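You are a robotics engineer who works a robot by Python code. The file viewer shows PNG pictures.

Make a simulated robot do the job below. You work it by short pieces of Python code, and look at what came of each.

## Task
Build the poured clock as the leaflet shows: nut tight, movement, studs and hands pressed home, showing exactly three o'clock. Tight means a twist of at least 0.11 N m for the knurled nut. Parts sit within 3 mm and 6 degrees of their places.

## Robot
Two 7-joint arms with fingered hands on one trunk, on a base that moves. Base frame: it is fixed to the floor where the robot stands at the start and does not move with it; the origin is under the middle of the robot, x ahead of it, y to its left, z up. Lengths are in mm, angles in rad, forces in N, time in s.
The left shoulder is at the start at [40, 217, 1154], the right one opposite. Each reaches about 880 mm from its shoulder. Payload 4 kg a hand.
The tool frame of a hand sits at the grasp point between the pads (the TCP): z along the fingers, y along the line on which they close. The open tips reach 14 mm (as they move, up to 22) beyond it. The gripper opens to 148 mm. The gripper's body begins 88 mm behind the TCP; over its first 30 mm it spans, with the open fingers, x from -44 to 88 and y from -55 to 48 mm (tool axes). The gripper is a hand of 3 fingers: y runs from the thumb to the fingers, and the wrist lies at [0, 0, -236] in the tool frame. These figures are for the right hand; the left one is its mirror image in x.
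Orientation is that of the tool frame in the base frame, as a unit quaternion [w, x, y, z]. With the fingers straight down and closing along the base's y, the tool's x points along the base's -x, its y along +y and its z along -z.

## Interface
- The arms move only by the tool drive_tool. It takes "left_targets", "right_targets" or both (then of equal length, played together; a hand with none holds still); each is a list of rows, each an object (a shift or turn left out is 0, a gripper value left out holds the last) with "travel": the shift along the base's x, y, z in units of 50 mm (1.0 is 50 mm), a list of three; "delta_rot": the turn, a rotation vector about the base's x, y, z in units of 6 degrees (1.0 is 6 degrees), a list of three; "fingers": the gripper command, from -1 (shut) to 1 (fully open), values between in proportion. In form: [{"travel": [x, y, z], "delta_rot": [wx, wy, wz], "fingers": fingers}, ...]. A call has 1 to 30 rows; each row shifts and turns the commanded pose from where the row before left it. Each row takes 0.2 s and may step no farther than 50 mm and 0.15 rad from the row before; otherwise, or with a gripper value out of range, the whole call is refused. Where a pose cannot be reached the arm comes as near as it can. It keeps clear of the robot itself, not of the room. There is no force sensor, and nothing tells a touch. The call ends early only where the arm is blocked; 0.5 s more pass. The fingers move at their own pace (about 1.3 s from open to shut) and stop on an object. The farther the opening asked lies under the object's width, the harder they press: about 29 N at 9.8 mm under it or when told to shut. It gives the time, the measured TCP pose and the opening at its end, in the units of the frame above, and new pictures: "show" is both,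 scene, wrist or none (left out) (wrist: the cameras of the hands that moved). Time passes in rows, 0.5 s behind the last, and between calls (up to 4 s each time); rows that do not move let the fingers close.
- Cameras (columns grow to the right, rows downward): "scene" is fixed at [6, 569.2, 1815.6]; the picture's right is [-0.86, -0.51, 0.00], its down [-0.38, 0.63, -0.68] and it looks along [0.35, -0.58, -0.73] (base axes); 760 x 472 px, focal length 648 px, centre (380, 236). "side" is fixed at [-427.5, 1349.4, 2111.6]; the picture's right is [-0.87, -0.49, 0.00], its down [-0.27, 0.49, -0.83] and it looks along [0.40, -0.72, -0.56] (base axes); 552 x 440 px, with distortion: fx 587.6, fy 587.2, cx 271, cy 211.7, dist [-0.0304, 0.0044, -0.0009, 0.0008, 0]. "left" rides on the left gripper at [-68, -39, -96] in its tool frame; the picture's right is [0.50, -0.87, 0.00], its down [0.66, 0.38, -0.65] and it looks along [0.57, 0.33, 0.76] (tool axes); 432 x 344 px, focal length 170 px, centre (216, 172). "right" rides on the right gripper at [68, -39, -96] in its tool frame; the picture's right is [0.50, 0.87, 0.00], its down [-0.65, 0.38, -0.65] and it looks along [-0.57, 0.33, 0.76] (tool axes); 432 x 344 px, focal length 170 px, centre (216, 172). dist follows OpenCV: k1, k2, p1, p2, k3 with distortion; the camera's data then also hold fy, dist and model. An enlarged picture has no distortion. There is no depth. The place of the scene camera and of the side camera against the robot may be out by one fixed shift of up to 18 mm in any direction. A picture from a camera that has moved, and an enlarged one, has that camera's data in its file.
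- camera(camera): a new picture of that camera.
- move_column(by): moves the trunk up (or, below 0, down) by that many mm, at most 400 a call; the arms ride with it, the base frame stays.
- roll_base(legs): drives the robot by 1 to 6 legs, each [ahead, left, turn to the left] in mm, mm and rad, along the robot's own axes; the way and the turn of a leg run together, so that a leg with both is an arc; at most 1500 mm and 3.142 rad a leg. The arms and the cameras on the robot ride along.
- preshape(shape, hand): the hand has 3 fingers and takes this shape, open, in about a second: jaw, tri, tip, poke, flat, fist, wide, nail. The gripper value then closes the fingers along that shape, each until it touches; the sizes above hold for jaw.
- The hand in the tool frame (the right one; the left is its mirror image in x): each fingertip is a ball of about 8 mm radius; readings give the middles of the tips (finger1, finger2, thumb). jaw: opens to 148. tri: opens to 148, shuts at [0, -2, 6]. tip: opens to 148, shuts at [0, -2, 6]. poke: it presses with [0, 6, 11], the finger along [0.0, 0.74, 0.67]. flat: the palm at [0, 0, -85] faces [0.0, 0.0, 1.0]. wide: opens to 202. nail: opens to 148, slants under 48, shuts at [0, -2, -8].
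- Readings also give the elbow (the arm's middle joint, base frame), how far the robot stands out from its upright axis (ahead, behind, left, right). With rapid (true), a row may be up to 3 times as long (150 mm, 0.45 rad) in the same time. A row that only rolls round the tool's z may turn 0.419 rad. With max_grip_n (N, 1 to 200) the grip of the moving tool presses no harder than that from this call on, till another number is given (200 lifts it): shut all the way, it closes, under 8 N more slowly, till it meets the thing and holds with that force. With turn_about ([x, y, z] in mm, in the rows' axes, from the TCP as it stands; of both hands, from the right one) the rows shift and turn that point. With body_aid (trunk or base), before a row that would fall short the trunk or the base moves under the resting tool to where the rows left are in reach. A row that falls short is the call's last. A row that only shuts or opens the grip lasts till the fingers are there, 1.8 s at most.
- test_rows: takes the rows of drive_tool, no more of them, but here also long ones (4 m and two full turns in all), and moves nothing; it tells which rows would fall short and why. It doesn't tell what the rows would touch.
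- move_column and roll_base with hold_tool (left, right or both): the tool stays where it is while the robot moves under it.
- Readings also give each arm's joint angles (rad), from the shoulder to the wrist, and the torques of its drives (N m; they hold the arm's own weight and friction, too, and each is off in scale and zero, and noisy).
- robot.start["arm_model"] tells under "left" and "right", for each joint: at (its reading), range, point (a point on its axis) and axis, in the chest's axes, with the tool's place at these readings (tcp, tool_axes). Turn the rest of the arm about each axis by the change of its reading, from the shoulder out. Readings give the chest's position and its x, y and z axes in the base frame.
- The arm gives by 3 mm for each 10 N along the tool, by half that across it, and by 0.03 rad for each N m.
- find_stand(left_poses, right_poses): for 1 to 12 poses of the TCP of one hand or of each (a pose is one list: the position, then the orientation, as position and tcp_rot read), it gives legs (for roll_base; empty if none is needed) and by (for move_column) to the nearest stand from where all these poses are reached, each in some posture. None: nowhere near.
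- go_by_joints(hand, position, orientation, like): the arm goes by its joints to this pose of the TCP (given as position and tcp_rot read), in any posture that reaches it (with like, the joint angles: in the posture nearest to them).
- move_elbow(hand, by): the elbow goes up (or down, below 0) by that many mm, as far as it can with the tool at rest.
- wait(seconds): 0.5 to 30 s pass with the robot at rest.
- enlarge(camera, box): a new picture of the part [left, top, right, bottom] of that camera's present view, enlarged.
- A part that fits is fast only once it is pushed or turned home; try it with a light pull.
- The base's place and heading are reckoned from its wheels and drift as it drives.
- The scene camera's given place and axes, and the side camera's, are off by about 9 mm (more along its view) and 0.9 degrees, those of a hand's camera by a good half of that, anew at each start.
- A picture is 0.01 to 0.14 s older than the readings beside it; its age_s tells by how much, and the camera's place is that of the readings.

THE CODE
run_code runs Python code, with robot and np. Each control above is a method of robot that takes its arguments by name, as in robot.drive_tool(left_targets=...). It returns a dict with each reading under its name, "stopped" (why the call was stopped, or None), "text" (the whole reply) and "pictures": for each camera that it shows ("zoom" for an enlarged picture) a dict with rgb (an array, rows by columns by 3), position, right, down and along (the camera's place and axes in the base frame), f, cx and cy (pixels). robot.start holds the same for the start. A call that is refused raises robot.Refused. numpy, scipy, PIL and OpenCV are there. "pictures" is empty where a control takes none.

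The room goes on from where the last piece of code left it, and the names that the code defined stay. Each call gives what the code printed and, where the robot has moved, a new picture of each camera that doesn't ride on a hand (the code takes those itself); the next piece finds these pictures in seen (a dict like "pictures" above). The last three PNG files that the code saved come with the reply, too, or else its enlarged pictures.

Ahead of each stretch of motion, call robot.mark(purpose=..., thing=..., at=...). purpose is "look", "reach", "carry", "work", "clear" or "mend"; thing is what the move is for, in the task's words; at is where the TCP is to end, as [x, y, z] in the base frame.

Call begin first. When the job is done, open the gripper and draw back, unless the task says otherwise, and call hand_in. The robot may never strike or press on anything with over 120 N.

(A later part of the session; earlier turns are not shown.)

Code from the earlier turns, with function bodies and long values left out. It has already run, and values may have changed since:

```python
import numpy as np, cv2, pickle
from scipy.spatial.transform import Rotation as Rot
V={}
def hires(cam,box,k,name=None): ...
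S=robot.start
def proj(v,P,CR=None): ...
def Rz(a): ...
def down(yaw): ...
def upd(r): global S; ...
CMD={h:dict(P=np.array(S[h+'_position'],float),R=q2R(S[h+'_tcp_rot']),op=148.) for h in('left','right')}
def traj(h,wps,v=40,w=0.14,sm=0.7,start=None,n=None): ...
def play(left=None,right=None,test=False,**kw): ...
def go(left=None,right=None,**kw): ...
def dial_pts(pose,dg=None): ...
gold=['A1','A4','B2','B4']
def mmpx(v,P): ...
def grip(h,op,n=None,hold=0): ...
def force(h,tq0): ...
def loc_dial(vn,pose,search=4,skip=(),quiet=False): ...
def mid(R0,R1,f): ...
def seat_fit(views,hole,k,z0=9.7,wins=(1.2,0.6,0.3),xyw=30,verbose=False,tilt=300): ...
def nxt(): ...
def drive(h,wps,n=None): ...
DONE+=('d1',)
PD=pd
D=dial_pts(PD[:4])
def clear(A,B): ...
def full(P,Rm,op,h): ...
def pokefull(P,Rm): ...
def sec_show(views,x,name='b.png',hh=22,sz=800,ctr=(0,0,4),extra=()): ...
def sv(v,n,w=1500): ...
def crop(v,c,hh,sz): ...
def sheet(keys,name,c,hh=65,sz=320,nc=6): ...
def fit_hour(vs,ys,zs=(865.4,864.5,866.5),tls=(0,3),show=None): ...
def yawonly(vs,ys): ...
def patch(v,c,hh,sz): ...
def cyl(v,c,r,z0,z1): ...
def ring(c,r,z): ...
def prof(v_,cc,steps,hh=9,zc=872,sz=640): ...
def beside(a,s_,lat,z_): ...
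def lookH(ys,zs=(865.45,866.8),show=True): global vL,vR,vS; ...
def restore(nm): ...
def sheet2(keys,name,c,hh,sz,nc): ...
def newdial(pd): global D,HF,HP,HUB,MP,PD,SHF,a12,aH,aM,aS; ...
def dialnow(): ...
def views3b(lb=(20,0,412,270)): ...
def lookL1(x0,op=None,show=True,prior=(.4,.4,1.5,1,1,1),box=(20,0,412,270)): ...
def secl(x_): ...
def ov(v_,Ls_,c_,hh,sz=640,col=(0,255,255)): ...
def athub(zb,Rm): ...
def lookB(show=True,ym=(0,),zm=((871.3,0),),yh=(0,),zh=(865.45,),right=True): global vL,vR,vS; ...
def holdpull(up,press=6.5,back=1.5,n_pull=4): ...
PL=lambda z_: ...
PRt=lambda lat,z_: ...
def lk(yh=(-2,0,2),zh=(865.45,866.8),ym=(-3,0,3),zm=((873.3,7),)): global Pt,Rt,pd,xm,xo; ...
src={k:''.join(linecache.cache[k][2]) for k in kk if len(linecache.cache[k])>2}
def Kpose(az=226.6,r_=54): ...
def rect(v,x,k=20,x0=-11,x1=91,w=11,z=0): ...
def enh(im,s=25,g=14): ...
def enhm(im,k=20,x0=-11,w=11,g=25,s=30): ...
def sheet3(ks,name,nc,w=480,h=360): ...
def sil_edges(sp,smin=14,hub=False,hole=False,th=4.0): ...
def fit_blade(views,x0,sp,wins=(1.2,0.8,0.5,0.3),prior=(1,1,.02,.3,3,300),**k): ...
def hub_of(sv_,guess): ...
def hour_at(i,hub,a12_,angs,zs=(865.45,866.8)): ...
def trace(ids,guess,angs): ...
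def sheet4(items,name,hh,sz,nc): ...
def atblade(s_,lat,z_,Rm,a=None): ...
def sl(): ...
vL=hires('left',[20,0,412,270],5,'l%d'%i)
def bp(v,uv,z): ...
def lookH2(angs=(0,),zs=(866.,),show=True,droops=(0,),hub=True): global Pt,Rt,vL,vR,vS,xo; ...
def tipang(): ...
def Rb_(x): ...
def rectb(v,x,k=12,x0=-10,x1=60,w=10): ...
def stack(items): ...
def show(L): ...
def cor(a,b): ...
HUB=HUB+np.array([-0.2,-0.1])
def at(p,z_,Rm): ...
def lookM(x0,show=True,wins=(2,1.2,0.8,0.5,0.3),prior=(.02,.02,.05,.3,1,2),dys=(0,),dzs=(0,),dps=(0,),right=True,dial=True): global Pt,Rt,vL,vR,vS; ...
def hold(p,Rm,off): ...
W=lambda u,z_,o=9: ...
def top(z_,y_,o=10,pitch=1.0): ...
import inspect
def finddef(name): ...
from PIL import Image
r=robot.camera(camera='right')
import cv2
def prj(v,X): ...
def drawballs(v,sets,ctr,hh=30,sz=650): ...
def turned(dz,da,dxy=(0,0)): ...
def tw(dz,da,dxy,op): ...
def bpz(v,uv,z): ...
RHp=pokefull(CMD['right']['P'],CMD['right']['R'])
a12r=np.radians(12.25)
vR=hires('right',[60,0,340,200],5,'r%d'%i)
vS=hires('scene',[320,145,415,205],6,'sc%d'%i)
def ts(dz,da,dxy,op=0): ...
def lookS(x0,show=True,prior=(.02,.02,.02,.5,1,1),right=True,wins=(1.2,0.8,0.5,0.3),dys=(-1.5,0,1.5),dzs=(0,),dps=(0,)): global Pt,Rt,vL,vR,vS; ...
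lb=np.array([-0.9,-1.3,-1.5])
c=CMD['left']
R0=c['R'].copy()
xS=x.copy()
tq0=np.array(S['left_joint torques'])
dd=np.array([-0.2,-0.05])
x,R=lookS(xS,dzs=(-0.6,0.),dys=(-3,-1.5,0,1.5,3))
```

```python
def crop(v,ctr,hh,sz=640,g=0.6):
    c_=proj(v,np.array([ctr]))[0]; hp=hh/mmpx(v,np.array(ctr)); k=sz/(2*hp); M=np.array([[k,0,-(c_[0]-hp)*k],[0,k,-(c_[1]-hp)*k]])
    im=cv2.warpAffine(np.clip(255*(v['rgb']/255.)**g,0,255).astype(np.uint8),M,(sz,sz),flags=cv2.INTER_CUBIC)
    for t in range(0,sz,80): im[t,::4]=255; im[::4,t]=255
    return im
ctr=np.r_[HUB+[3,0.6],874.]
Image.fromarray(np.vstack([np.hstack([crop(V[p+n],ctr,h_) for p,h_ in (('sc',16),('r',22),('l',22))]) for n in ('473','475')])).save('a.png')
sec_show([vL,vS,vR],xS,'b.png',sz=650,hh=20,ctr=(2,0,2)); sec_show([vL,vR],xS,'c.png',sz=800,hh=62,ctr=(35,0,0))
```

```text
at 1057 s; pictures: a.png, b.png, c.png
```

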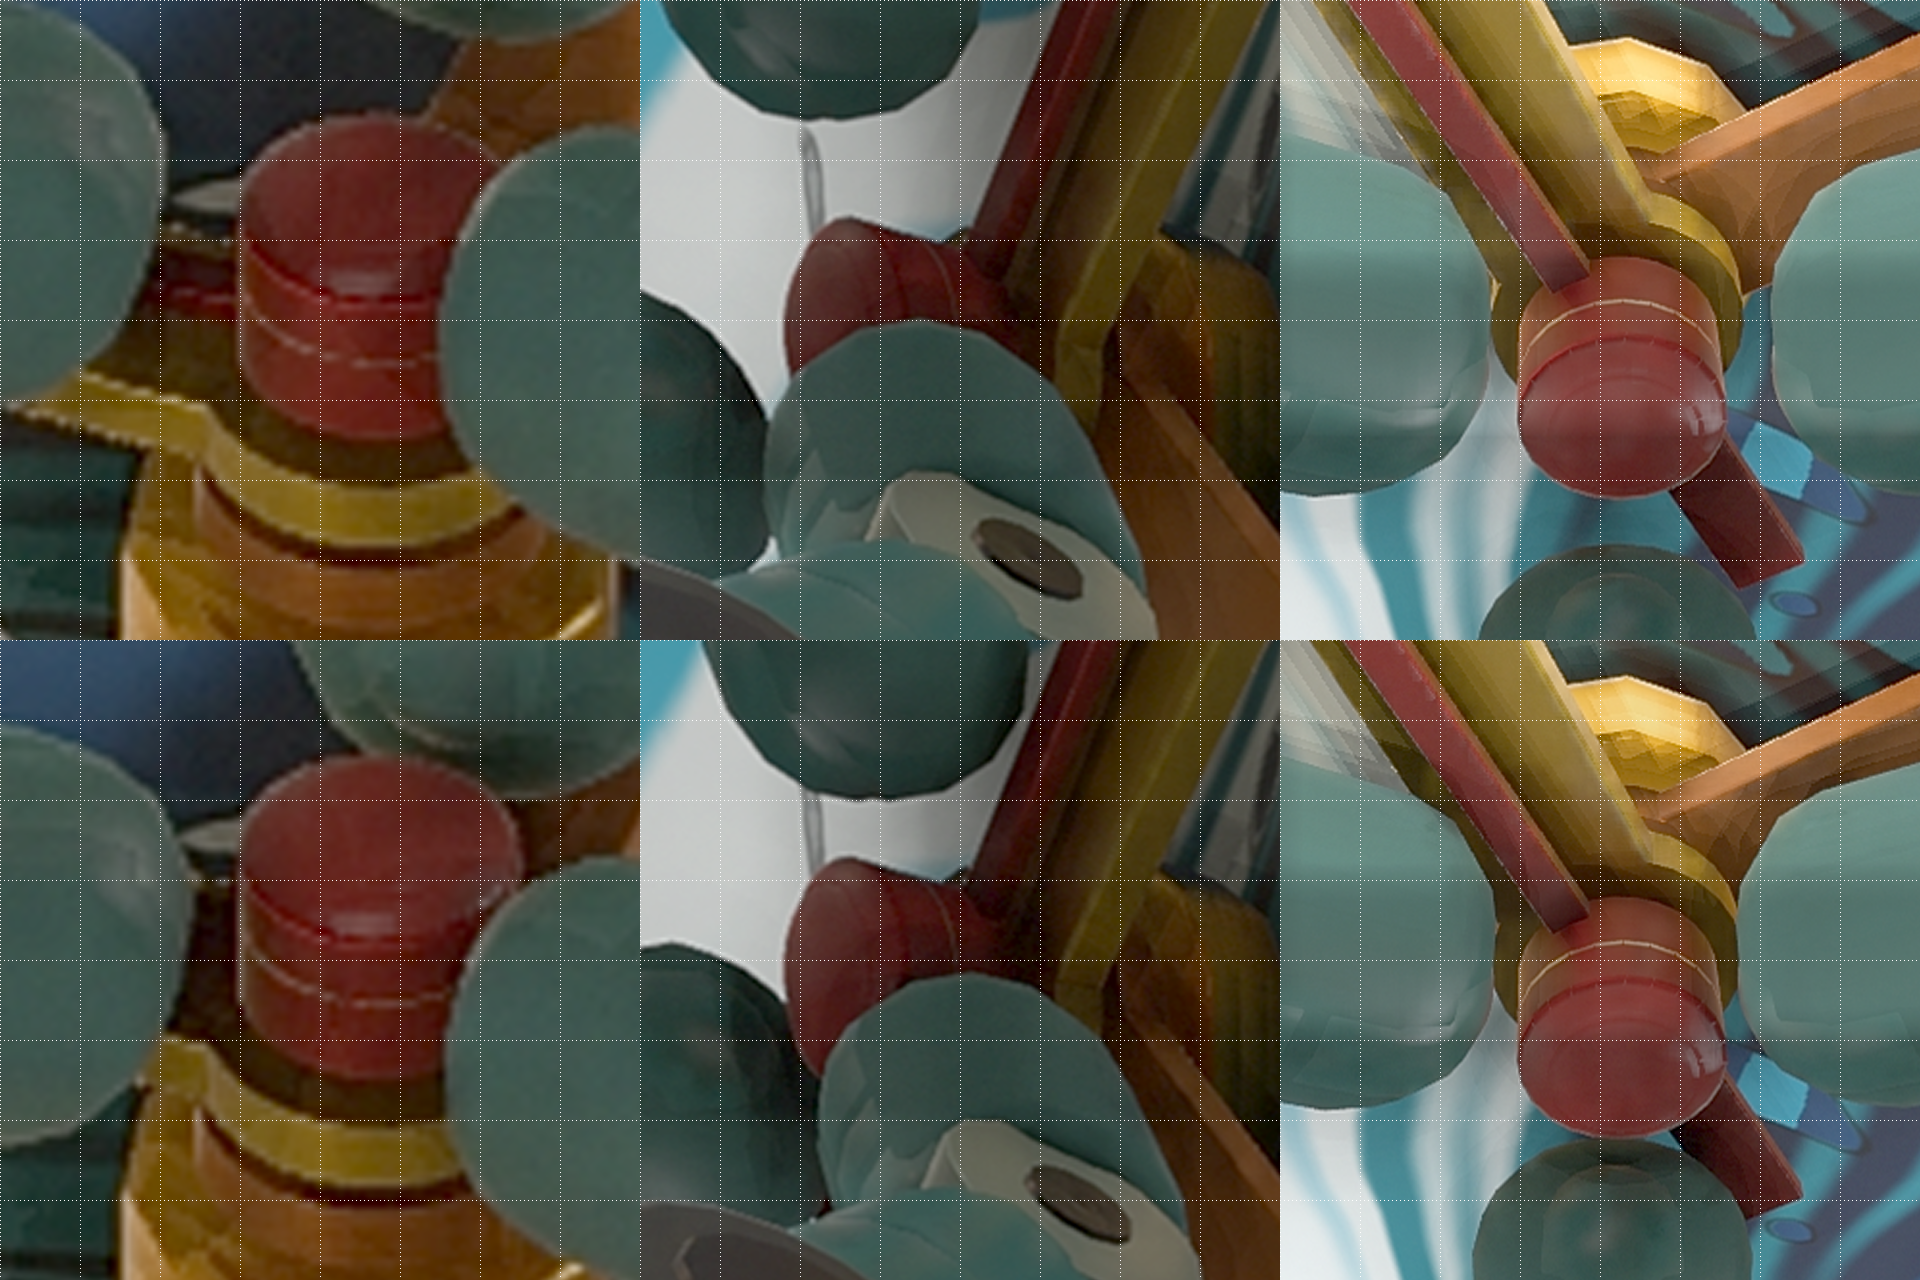

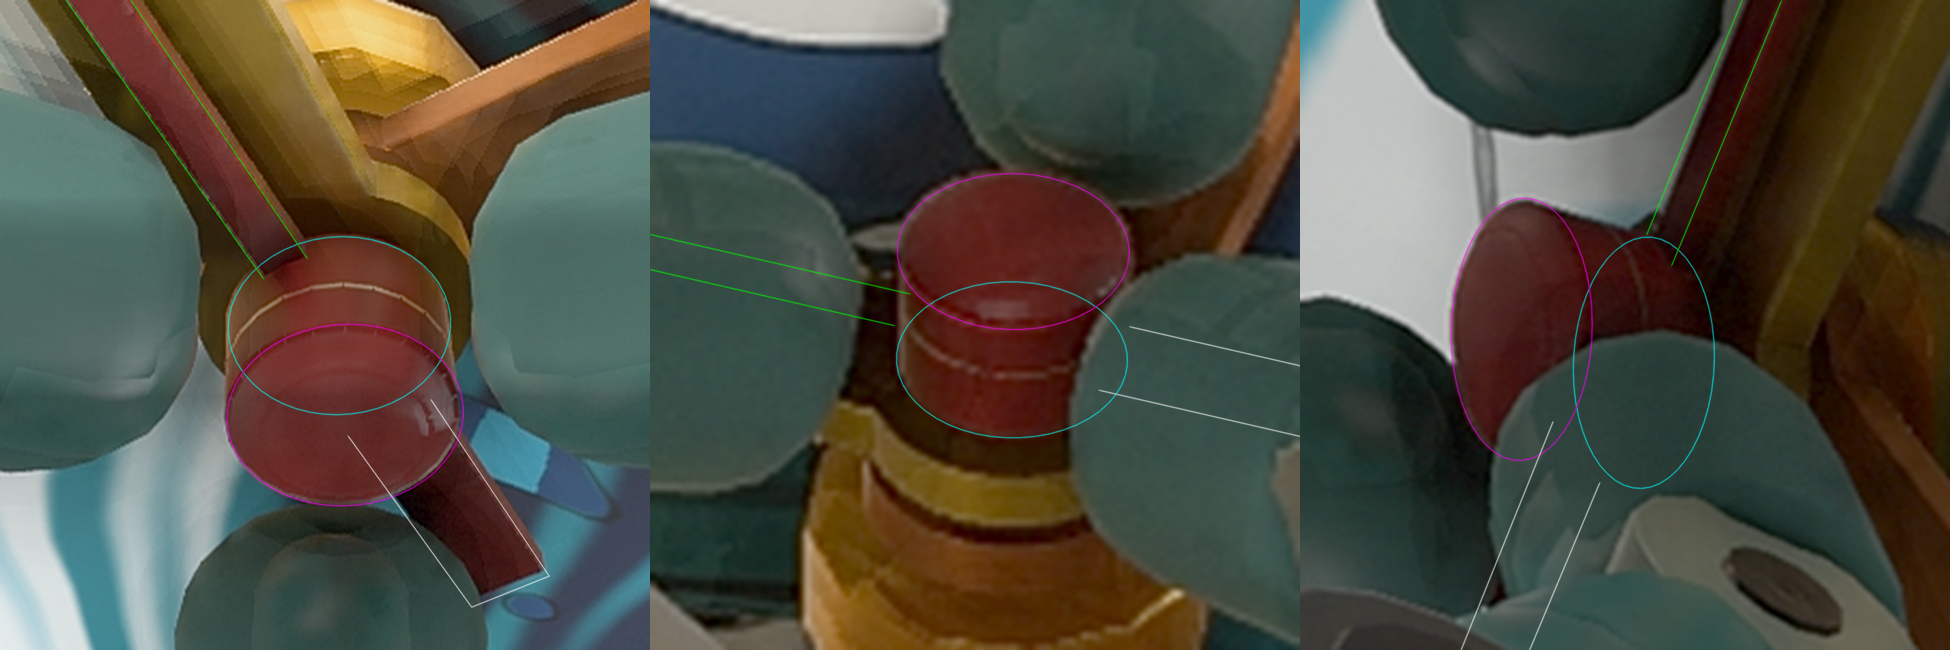

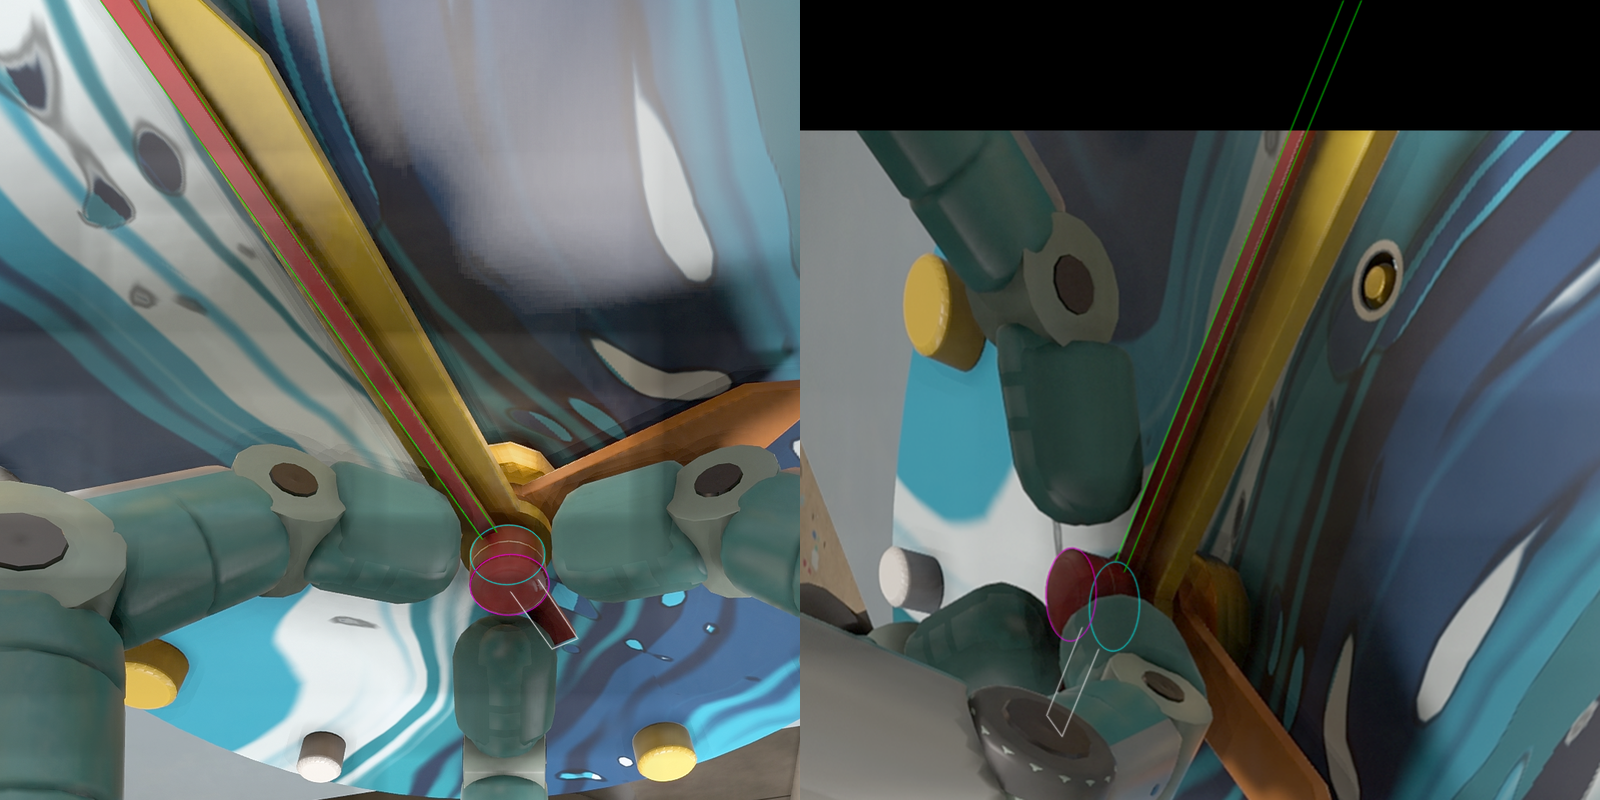

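```python
dd=np.array([0.2,-0.35]); tq0=np.array(S['left_joint torques'])
robot.mark(purpose='work',thing='second hand',at=ts(4.4,0,dd)['P'].tolist())
drive('left',[ts(3.3,0,dd,15),ts(3.0,0,dd,0),ts(3.0,0,dd,0),ts(3.0,0,dd,0),ts(3.0,0,dd,0)],n=1.5)
print(force('left',tq0),S['left_fingertips'],S['left_opening'],S['left_position'])
if S['left_opening']>13: grip('left',0,n=1.5,hold=1); print(S['left_opening'])
drive('left',[ts(3.7,0,dd,0),ts(4.4,0,dd,0)],n=1.5)
print(force('left',tq0),S['left_fingertips'],S['left_opening'],S['left_position'])
x,R=lookS(xS,dys=(0,),dzs=(0,1.2),show=False); n2=[k for k in V if V[k] is vL][0][1:]
Image.fromarray(np.vstack([np.hstack([crop(V[p+n],ctr,h_) for p,h_ in (('sc',16),('r',22),('l',22))]) for n in ('475',n2)])).save('a.png')
```

```text
[-1.71  0.78  1.74] [[-11.5, 7.1, -7.4], [11.7, 6.5, -8.7], [-0.6, -14.0, -7.8]] 11.3 [502.8, -306.5, 872.2]
[-0.26 -0.83 -2.39] [[-11.5, 7.1, -7.4], [11.7, 6.5, -8.7], [-0.6, -14.0, -7.8]] 11.2 [502.8, -306.7, 872.6]
l476 n 19 med 0.06 max 0.72 e [ 0.19  0.71 -0.02 -0.75  0.49  0.62]
121 0.060 base-hub [-0.15  0.07] z 873.01 from12 -0.19 roll,droop [2.79 0.68]
104 0.059 base-hub [0.47 0.12] z 873.17 from12 0.88 roll,droop [ 1.66 -2.34]
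in tool [-0.58 -0.62 -0.4 ] grip centre-hub [0.83 0.43] ball z 883.30 cmd-true [ 0.4  -1.63  1.08] op 11.2 t 1059.9
at 1060 s; pictures: scene, side, a.png
```

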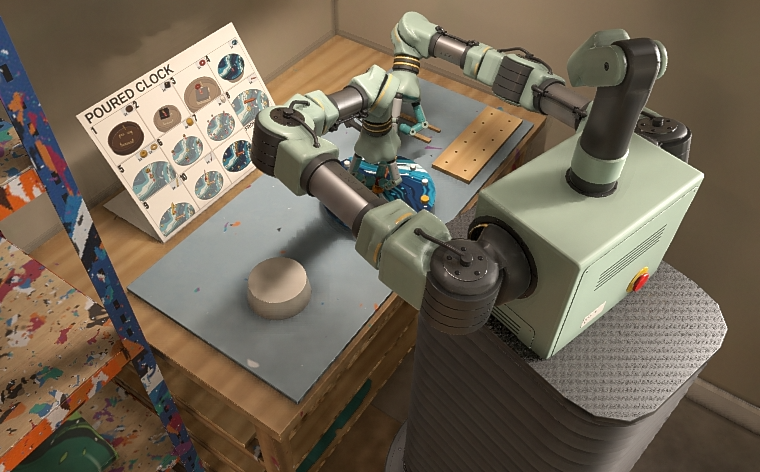

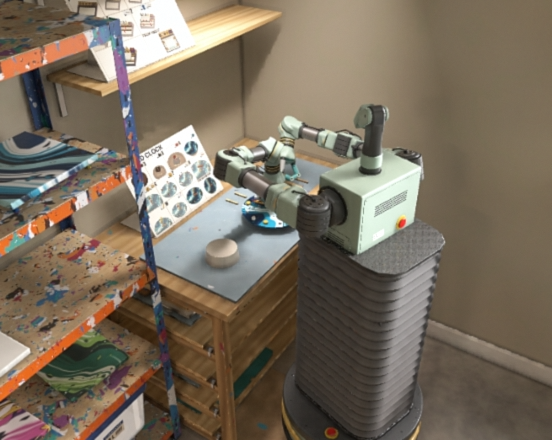

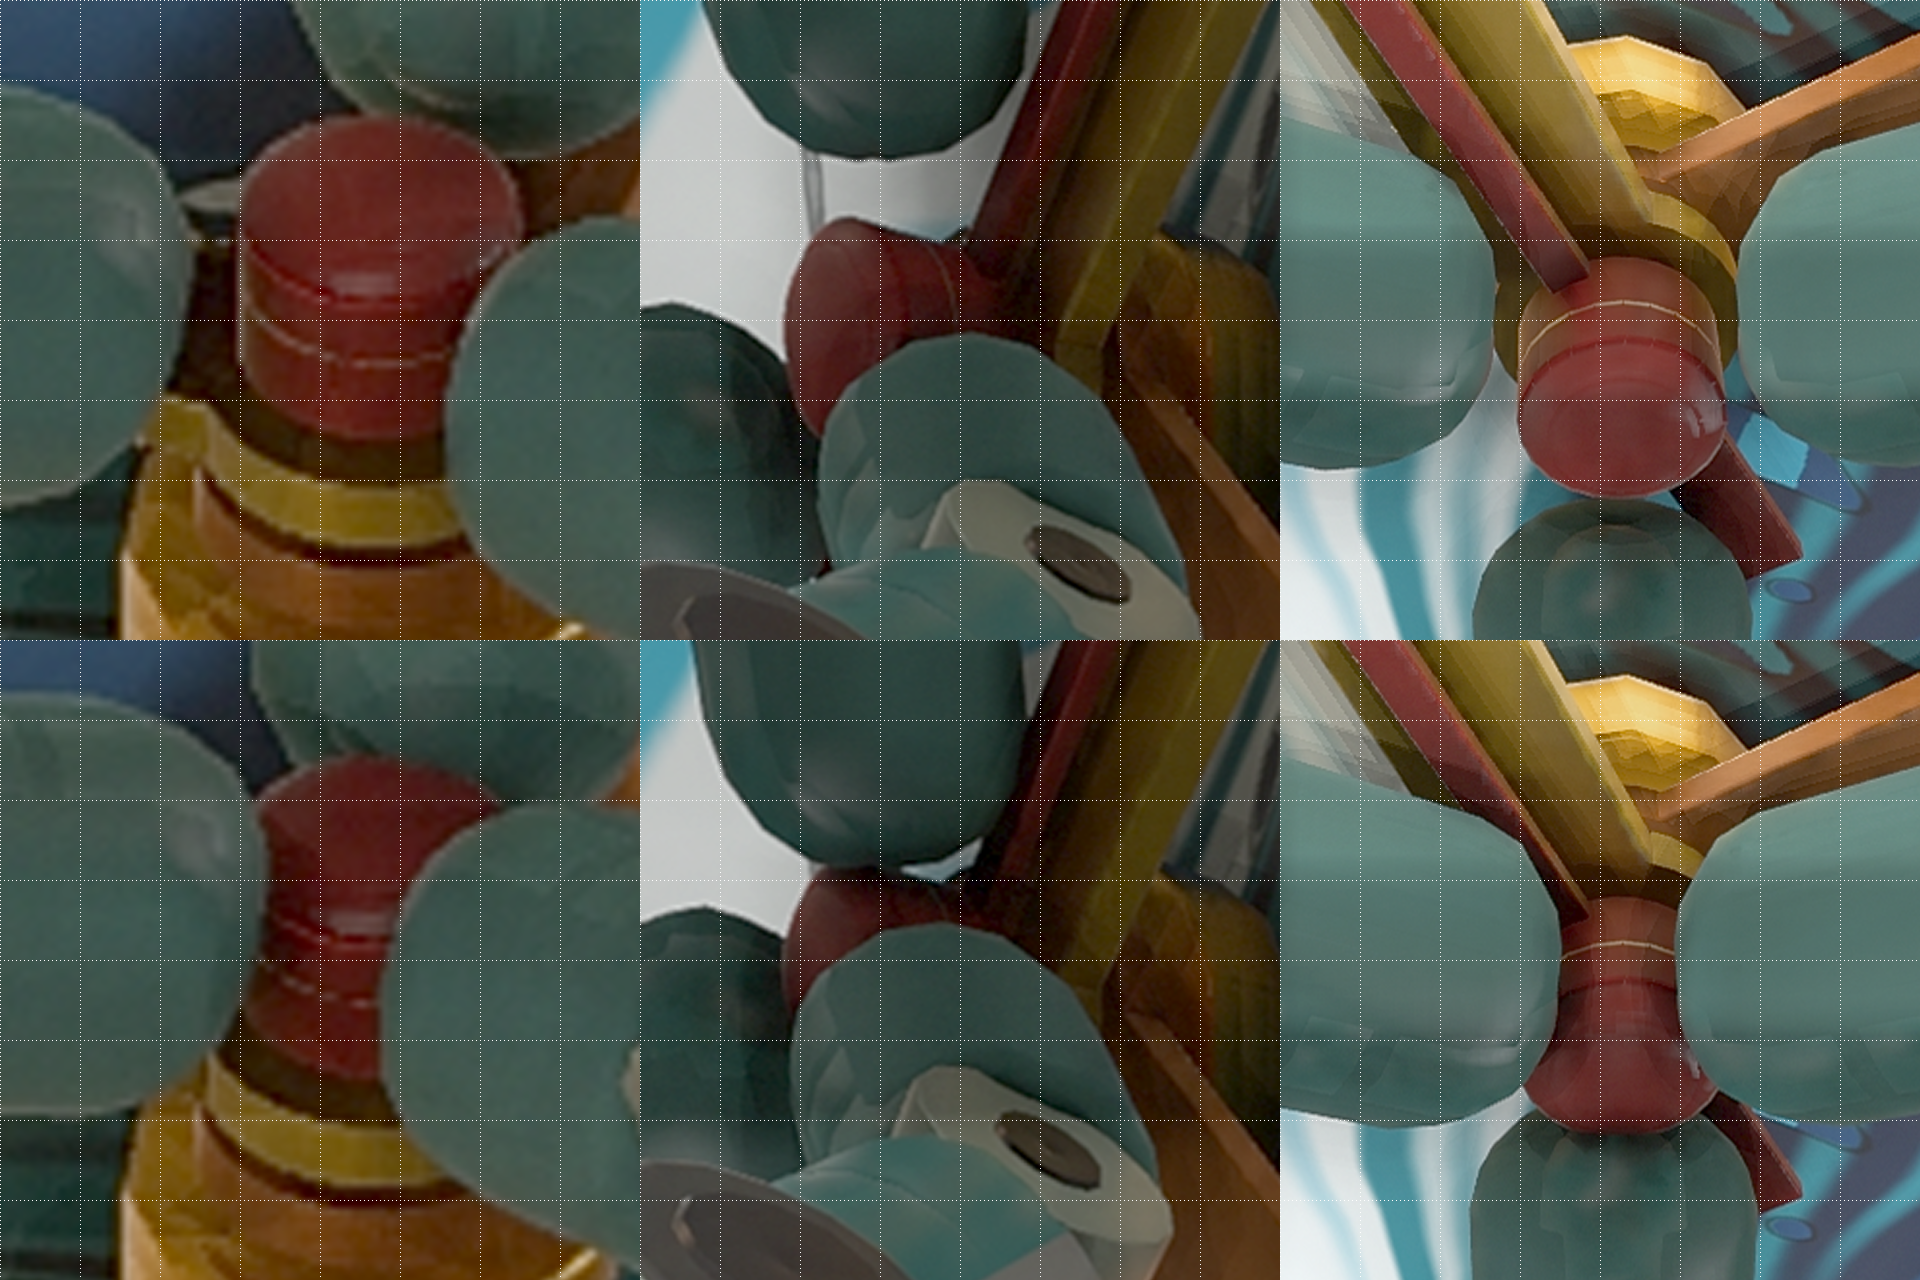

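```python
c=CMD['left']
st=dict(P=c['P']+[0,0,0.2],R=c['R'],op=20)
Pe=np.array([HUB[0]+16,HUB[1]-4,975.])
w=[dict(P=c['P']+[0,0,16],R=c['R'],op=24,v=8),dict(P=c['P']+[3,-1,45],R=c['R'],op=50,v=20),dict(P=Pe,R=down(12),op=120,v=28)]
tL=[dict(P=c['P']+[0,0,-0.2],R=c['R'],op=15),st]+traj('left',w,sm=0.5,start=st)
print([(round(float(p['P'][2])),round(float(p['op']))) for p in tL],[round(float(clear(full(p['P'],p['R'],p['op'],'left'),RHp))) for p in tL])
robot.mark(purpose='clear',thing='second hand',at=Pe.tolist())
go(left=tL,max_grip_n=25)
i=nxt(); vL=hires('left',[60,0,372,220],6,'l%d'%i); loc_dial('l%d'%i,PD,skip=DONE)
vS=hires('scene',[315,135,445,240],6,'sc%d'%i); vR=hires('right',[60,0,340,200],5,'r%d'%i); loc_dial('r%d'%i,PD,skip=DONE)
Image.fromarray(vL['rgb']).save('a.png'); Image.fromarray(vR['rgb']).save('b.png')
Image.fromarray(np.vstack([np.hstack([crop(V[p+n],ctr,h_) for p,h_ in (('sc',16),('r',22))]) for n in ('475',str(i))])).save('c.png')
```

```text
[(873, 15), (874, 20), (877, 21), (885, 23), (897, 31), (916, 48), (934, 69), (952, 91), (968, 111), (975, 120)] [48, 46, 46, 46, 44, 39, 35, 32, 32, 33]
l477 n 29 med 0.09 max 1.85 e [-0.29  1.    0.93 -0.95  1.99 -0.58]
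r477 n 24 med 0.07 max 1.69 e [-0.82  2.78  1.39 -1.55  1.62 -0.37]
at 1063 s; pictures: scene, side, a.png, b.png, c.png
```

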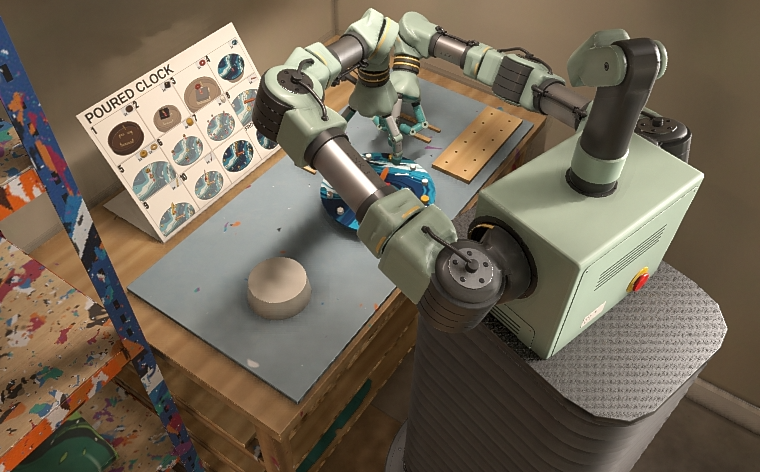

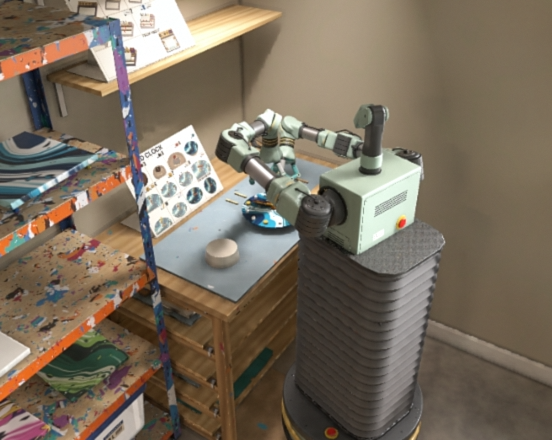

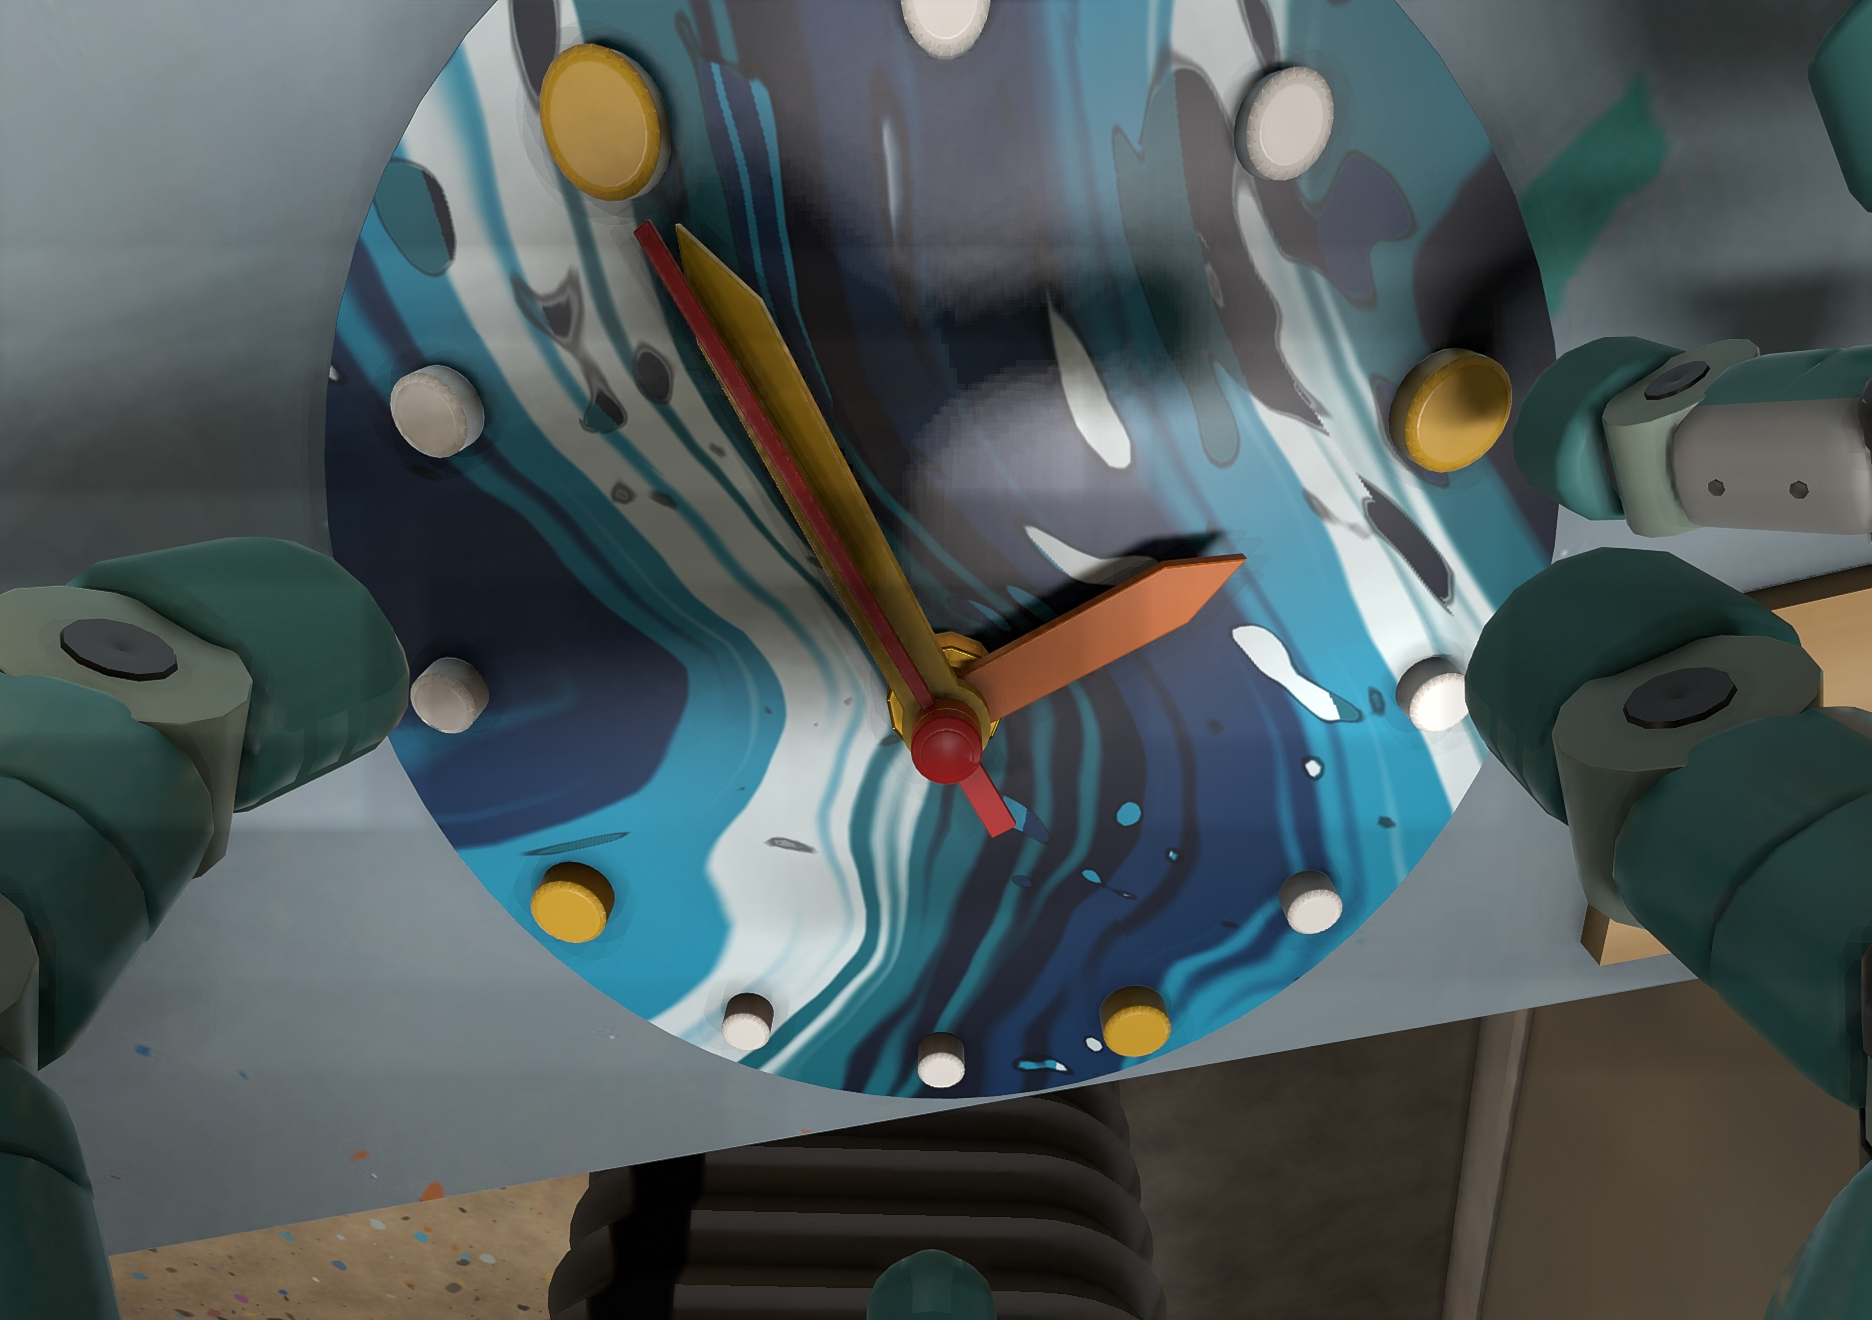

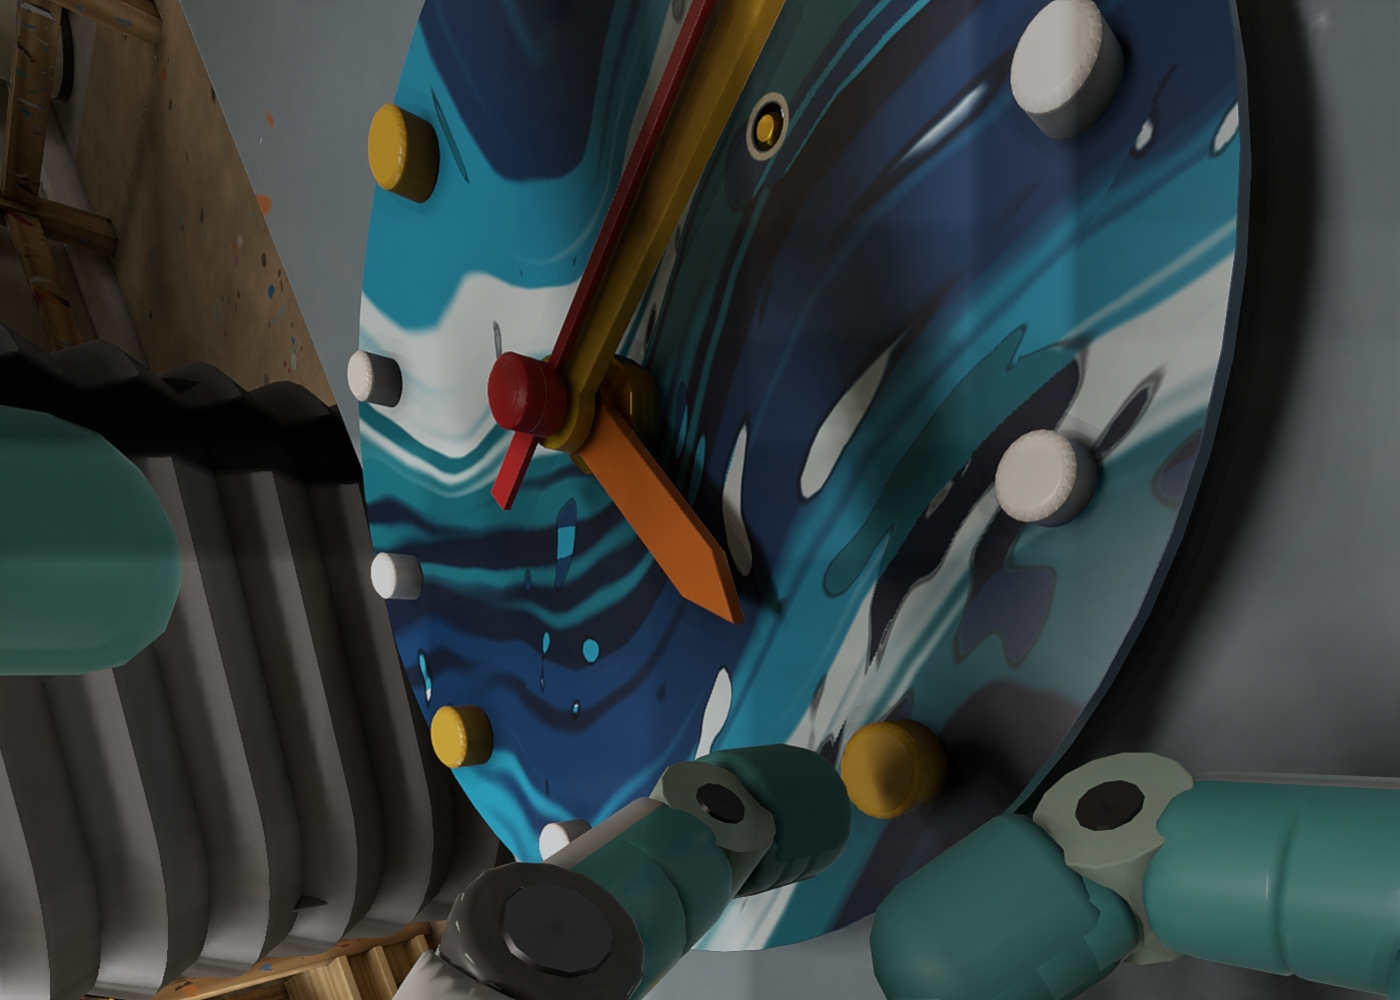

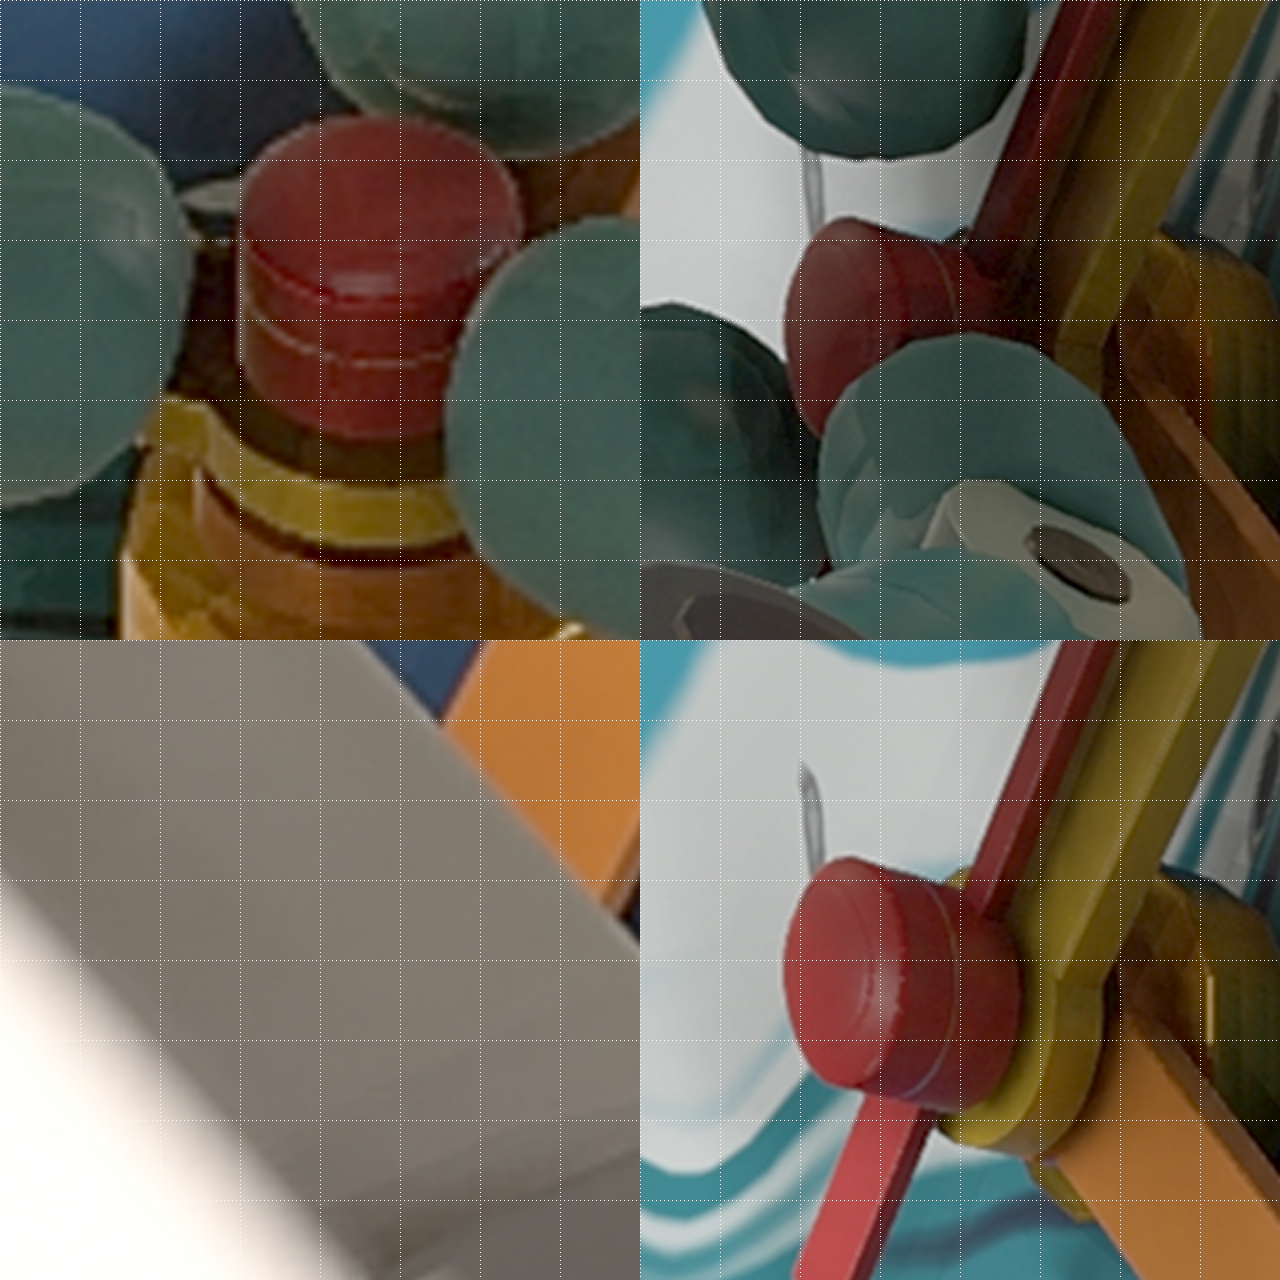

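```python
def azof(p,c): return np.degrees(np.arctan2(p[1]-c[1],p[0]-c[0]))
capc=bpz(vL,(946,757),881.9); print('cap',capc,HUB)
sh=HUB+[0.1,0.05]
g12=bpz(vL,(601,122),860.0); g6=bpz(vL,(1138,1029),860.0); g3=bpz(vL,(1456,411),860.0); g9=bpz(vL,(569,909),860.0)
A12=azof(g12,g6); print('12-6 line',A12,'3-9 line',azof(g3,g9)+90,'centre',(g12+g6+g3+g9)/4)
for nm,uv,z in (('minute',(679,225),871.4),('second',(642,226),875.1),('hour',(1245,560),865.45)):
    p=bpz(vL,uv,z); print(nm,'from 12: %.2f'%(A12-azof(p,sh)),'len %.1f'%np.linalg.norm(p[:2]-sh))
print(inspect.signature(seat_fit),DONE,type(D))
for k in finddef('seat_fit'):
    s_=src[k]; i=s_.find('def seat_fit'); print(k,s_[i:i+900])
```

```text
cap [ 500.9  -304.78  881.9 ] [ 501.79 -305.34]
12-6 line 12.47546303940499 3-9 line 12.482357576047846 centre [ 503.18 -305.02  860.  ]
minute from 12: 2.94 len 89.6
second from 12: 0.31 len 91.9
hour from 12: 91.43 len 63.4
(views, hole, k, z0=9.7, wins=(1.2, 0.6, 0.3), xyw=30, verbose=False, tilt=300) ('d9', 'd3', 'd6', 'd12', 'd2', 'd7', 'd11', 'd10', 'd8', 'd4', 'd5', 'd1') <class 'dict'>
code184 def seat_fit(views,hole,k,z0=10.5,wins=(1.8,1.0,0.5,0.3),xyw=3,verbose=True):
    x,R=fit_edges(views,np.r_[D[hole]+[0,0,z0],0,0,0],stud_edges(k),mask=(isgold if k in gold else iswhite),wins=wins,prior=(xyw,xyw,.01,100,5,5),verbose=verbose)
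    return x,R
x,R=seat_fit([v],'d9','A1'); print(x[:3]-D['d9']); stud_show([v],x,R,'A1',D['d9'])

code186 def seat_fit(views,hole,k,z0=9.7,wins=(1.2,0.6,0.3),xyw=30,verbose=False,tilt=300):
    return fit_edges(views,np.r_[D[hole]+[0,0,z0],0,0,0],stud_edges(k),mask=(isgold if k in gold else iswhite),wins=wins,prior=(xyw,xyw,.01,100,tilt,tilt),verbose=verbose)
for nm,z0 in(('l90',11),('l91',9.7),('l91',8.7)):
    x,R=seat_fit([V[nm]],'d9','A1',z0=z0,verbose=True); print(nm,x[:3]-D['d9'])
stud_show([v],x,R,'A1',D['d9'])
at 1063 s; pictures: none, as the robot has not moved
```

```python
D=dial_pts(PD[:4]); print(gold)
for h in ['d%d'%j for j in range(1,13)]:
    k=list(gold)[0] if h in ('d12','d3','d6','d9') else 'B1'
    o=[]
    for vs in ([vL,vR],):
        try:
            xx,R_=seat_fit(vs,h,k,z0=9.2,wins=(1.6,0.9,0.4),xyw=1.0); o.append(np.round(xx[:3]-D[h],2))
        except Exception as e: o.append(str(e)[:40])
    print(h,o)
print({k:robot.start[k] for k in robot.start if 'position' in k or 'elbow' in k}); print({k:S[k] for k in S if 'position' in k or 'elbow' in k})
```

```text
['A1', 'A4', 'B2', 'B4']
d1 [array([ 0.24,  0.01, 10.01])]
d2 [array([ 0.18, -0.  ,  9.87])]
d3 [array([ 0.07, -0.17,  9.75])]
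d4 [array([-0.02, -0.17,  9.73])]
d5 [array([-0.03, -0.04, 10.06])]
d6 [array([-0.2 ,  0.  , 10.01])]
d7 [array([ 0.04,  0.01, 10.31])]
d8 [array([ 0.01,  0.01, 10.03])]
d9 [array([ 0.06,  0.17, 10.04])]
d10 [array([ 0.25,  0.02, 10.21])]
d11 [array([0.08, 1.66, 6.96])]
d12 [array([0.4 , 0.41, 8.35])]
{'left_position': [452.8, -24.2, 1059.2], 'left_elbow': [384.8, 252.2, 1271.7], 'right_position': [165.0, -589.3, 1080.4], 'right_elbow': [350.2, -398.7, 1236.8], 'chest position': [3.2, -1.1, 1156.7]}
{'left_position': [519.0, -309.1, 976.5], 'left_elbow': [493.4, -19.4, 1245.1], 'right_position': [531.1, -420.1, 897.6], 'right_elbow': [299.0, -521.6, 1071.5], 'chest position': [49.0, -115.8, 1152.7]}
at 1063 s; pictures: none, as the robot has not moved
```

```python
cl_=CMD['left']; cr=CMD['right']
PLe=np.array([440.,-70,1050]); PRe=np.array([470.,-530,1020])
tL=traj('left',[dict(P=cl_['P']+[-12,50,40],R=cl_['R'],op=140,v=35),dict(P=PLe,R=down(12),op=148,v=42)],sm=0.6)
tR=traj('right',[dict(P=cr['P']+[-4,-16,45],R=cr['R'],op=148,v=24),dict(P=PRe,R=cr['R'],op=148,v=30)],sm=0.6,n=len(tL))
print(len(tL),len(tR),[round(float(clear(full(a['P'],a['R'],a['op'],'left'),pokefull(b['P'],b['R'])))) for a,b in zip(tL,tR)],[round(float(pokefull(b['P'],b['R'])[0][:,2].min())) for b in tR])
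assert len(tL)==len(tR)
robot.mark(purpose='clear',thing='poured clock',at=PLe.tolist())
go(left=tL,right=tR)
r=robot.preshape(shape='jaw',hand='right'); upd(r); print(r['stopped'],S['left_opening'],S['right_opening'],S['left_position'],S['right_position'])
i=nxt(); vS=hires('scene',[310,140,446,245],6,'sc%d'%i); Image.fromarray(vS['rgb']).resize((1632,1260),Image.LANCZOS).save('a.png')
vA=hires('scene',[60,10,560,410],3,'sc_all'); Image.fromarray(vA['rgb']).save('b.png')
```

```text
9 9 [40, 57, 85, 123, 169, 220, 270, 312, 329] [898, 915, 934, 951, 967, 983, 998, 1011, 1016]
right hand would fall short: row 4, 5, 6, 7, 8, 9 (row 4: joint 5 at its end (1 is at the shoulder); short by 13.0 mm and 0.0 rad; another posture of the arm reaches the last pose; with body_aid the robot looks for a place from which the rows are in reach)
left fingertips at the last pose, as now bent (base frame): [[491.0, -25.0, 1044.0], [378.0, -49.0, 1044.0], [456.0, -137.0, 1044.0]]
right fingertips at the last pose, as now bent (base frame): [[494.0, -554.0, 1037.0], [463.0, -564.0, 1037.0], [468.0, -526.0, 1017.0]]
Traceback (most recent call last):
  File "code601", line 8, in <module>
    go(left=tL,right=tR)
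    ~~^^^^^^^^^^^^^^^^^^
  File "code22", line 16, in go
    assert play(left,right,test=True),'not in reach'
           ~~~~^^^^^^^^^^^^^^^^^^^^^^
AssertionError: not in reach
at 1063 s; pictures: scene, side
```

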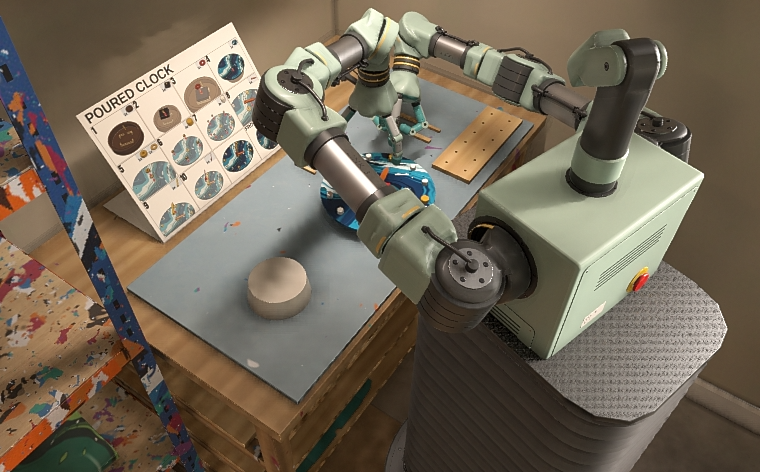

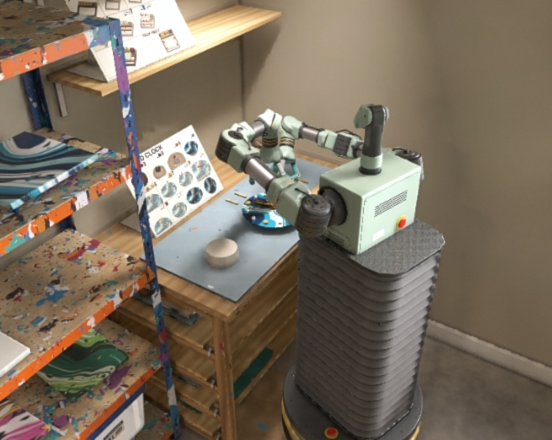

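```python
print(S['right_joint angles'],[j['range'] for j in robot.start['arm_model']['right']['joints']] if 'joints' in robot.start['arm_model']['right'] else robot.start['arm_model']['right'].keys())
z_=cr['R'][:,2]; ax=np.cross(z_,[0,0,-1.]); ang=np.arcsin(np.linalg.norm(ax)); ax/=np.linalg.norm(ax)
import io,contextlib
for fr in (1.0,0.6):
  for dy in (0,-20,20):
    Rn=Rz(np.radians(dy))@Rot.from_rotvec(ax*ang*fr).as_matrix()@cr['R']
    for Pn in ([500,-540,1000],):
        tR=traj('right',[dict(P=cr['P']+[-2,-22,36],R=mid(cr['R'],Rn,0.35),op=148,v=24),dict(P=np.array(Pn,float),R=Rn,op=148,v=30)],sm=0.6,n=len(tL))
        b=io.StringIO()
        with contextlib.redirect_stdout(b): ok=play(tL,tR,test=True)
        print(fr,dy,Pn,ok,b.getvalue()[:130],[round(float(clear(full(a['P'],a['R'],a['op'],'left'),pokefull(q['P'],q['R'])))) for a,q in zip(tL,tR)])
```

```text
[1.309, 0.304, -1.086, 0.641, 2.756, -2.379, 2.21] dict_keys(['at', 'range', 'point', 'axis', 'slides', 'tcp', 'tool_axes'])
1.0 0 [500, -540, 1000] True  [39, 55, 74, 103, 141, 183, 225, 261, 275]
1.0 -20 [500, -540, 1000] True  [40, 56, 77, 111, 153, 197, 240, 276, 291]
1.0 20 [500, -540, 1000] True  [40, 55, 68, 93, 127, 166, 206, 241, 255]
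0.6 0 [500, -540, 1000] True  [40, 59, 83, 118, 161, 207, 254, 292, 308]
0.6 -20 [500, -540, 1000] True  [40, 59, 86, 123, 167, 215, 263, 304, 320]
0.6 20 [500, -540, 1000] True  [40, 59, 77, 107, 147, 190, 234, 270, 285]
at 1063 s; pictures: scene, side
```

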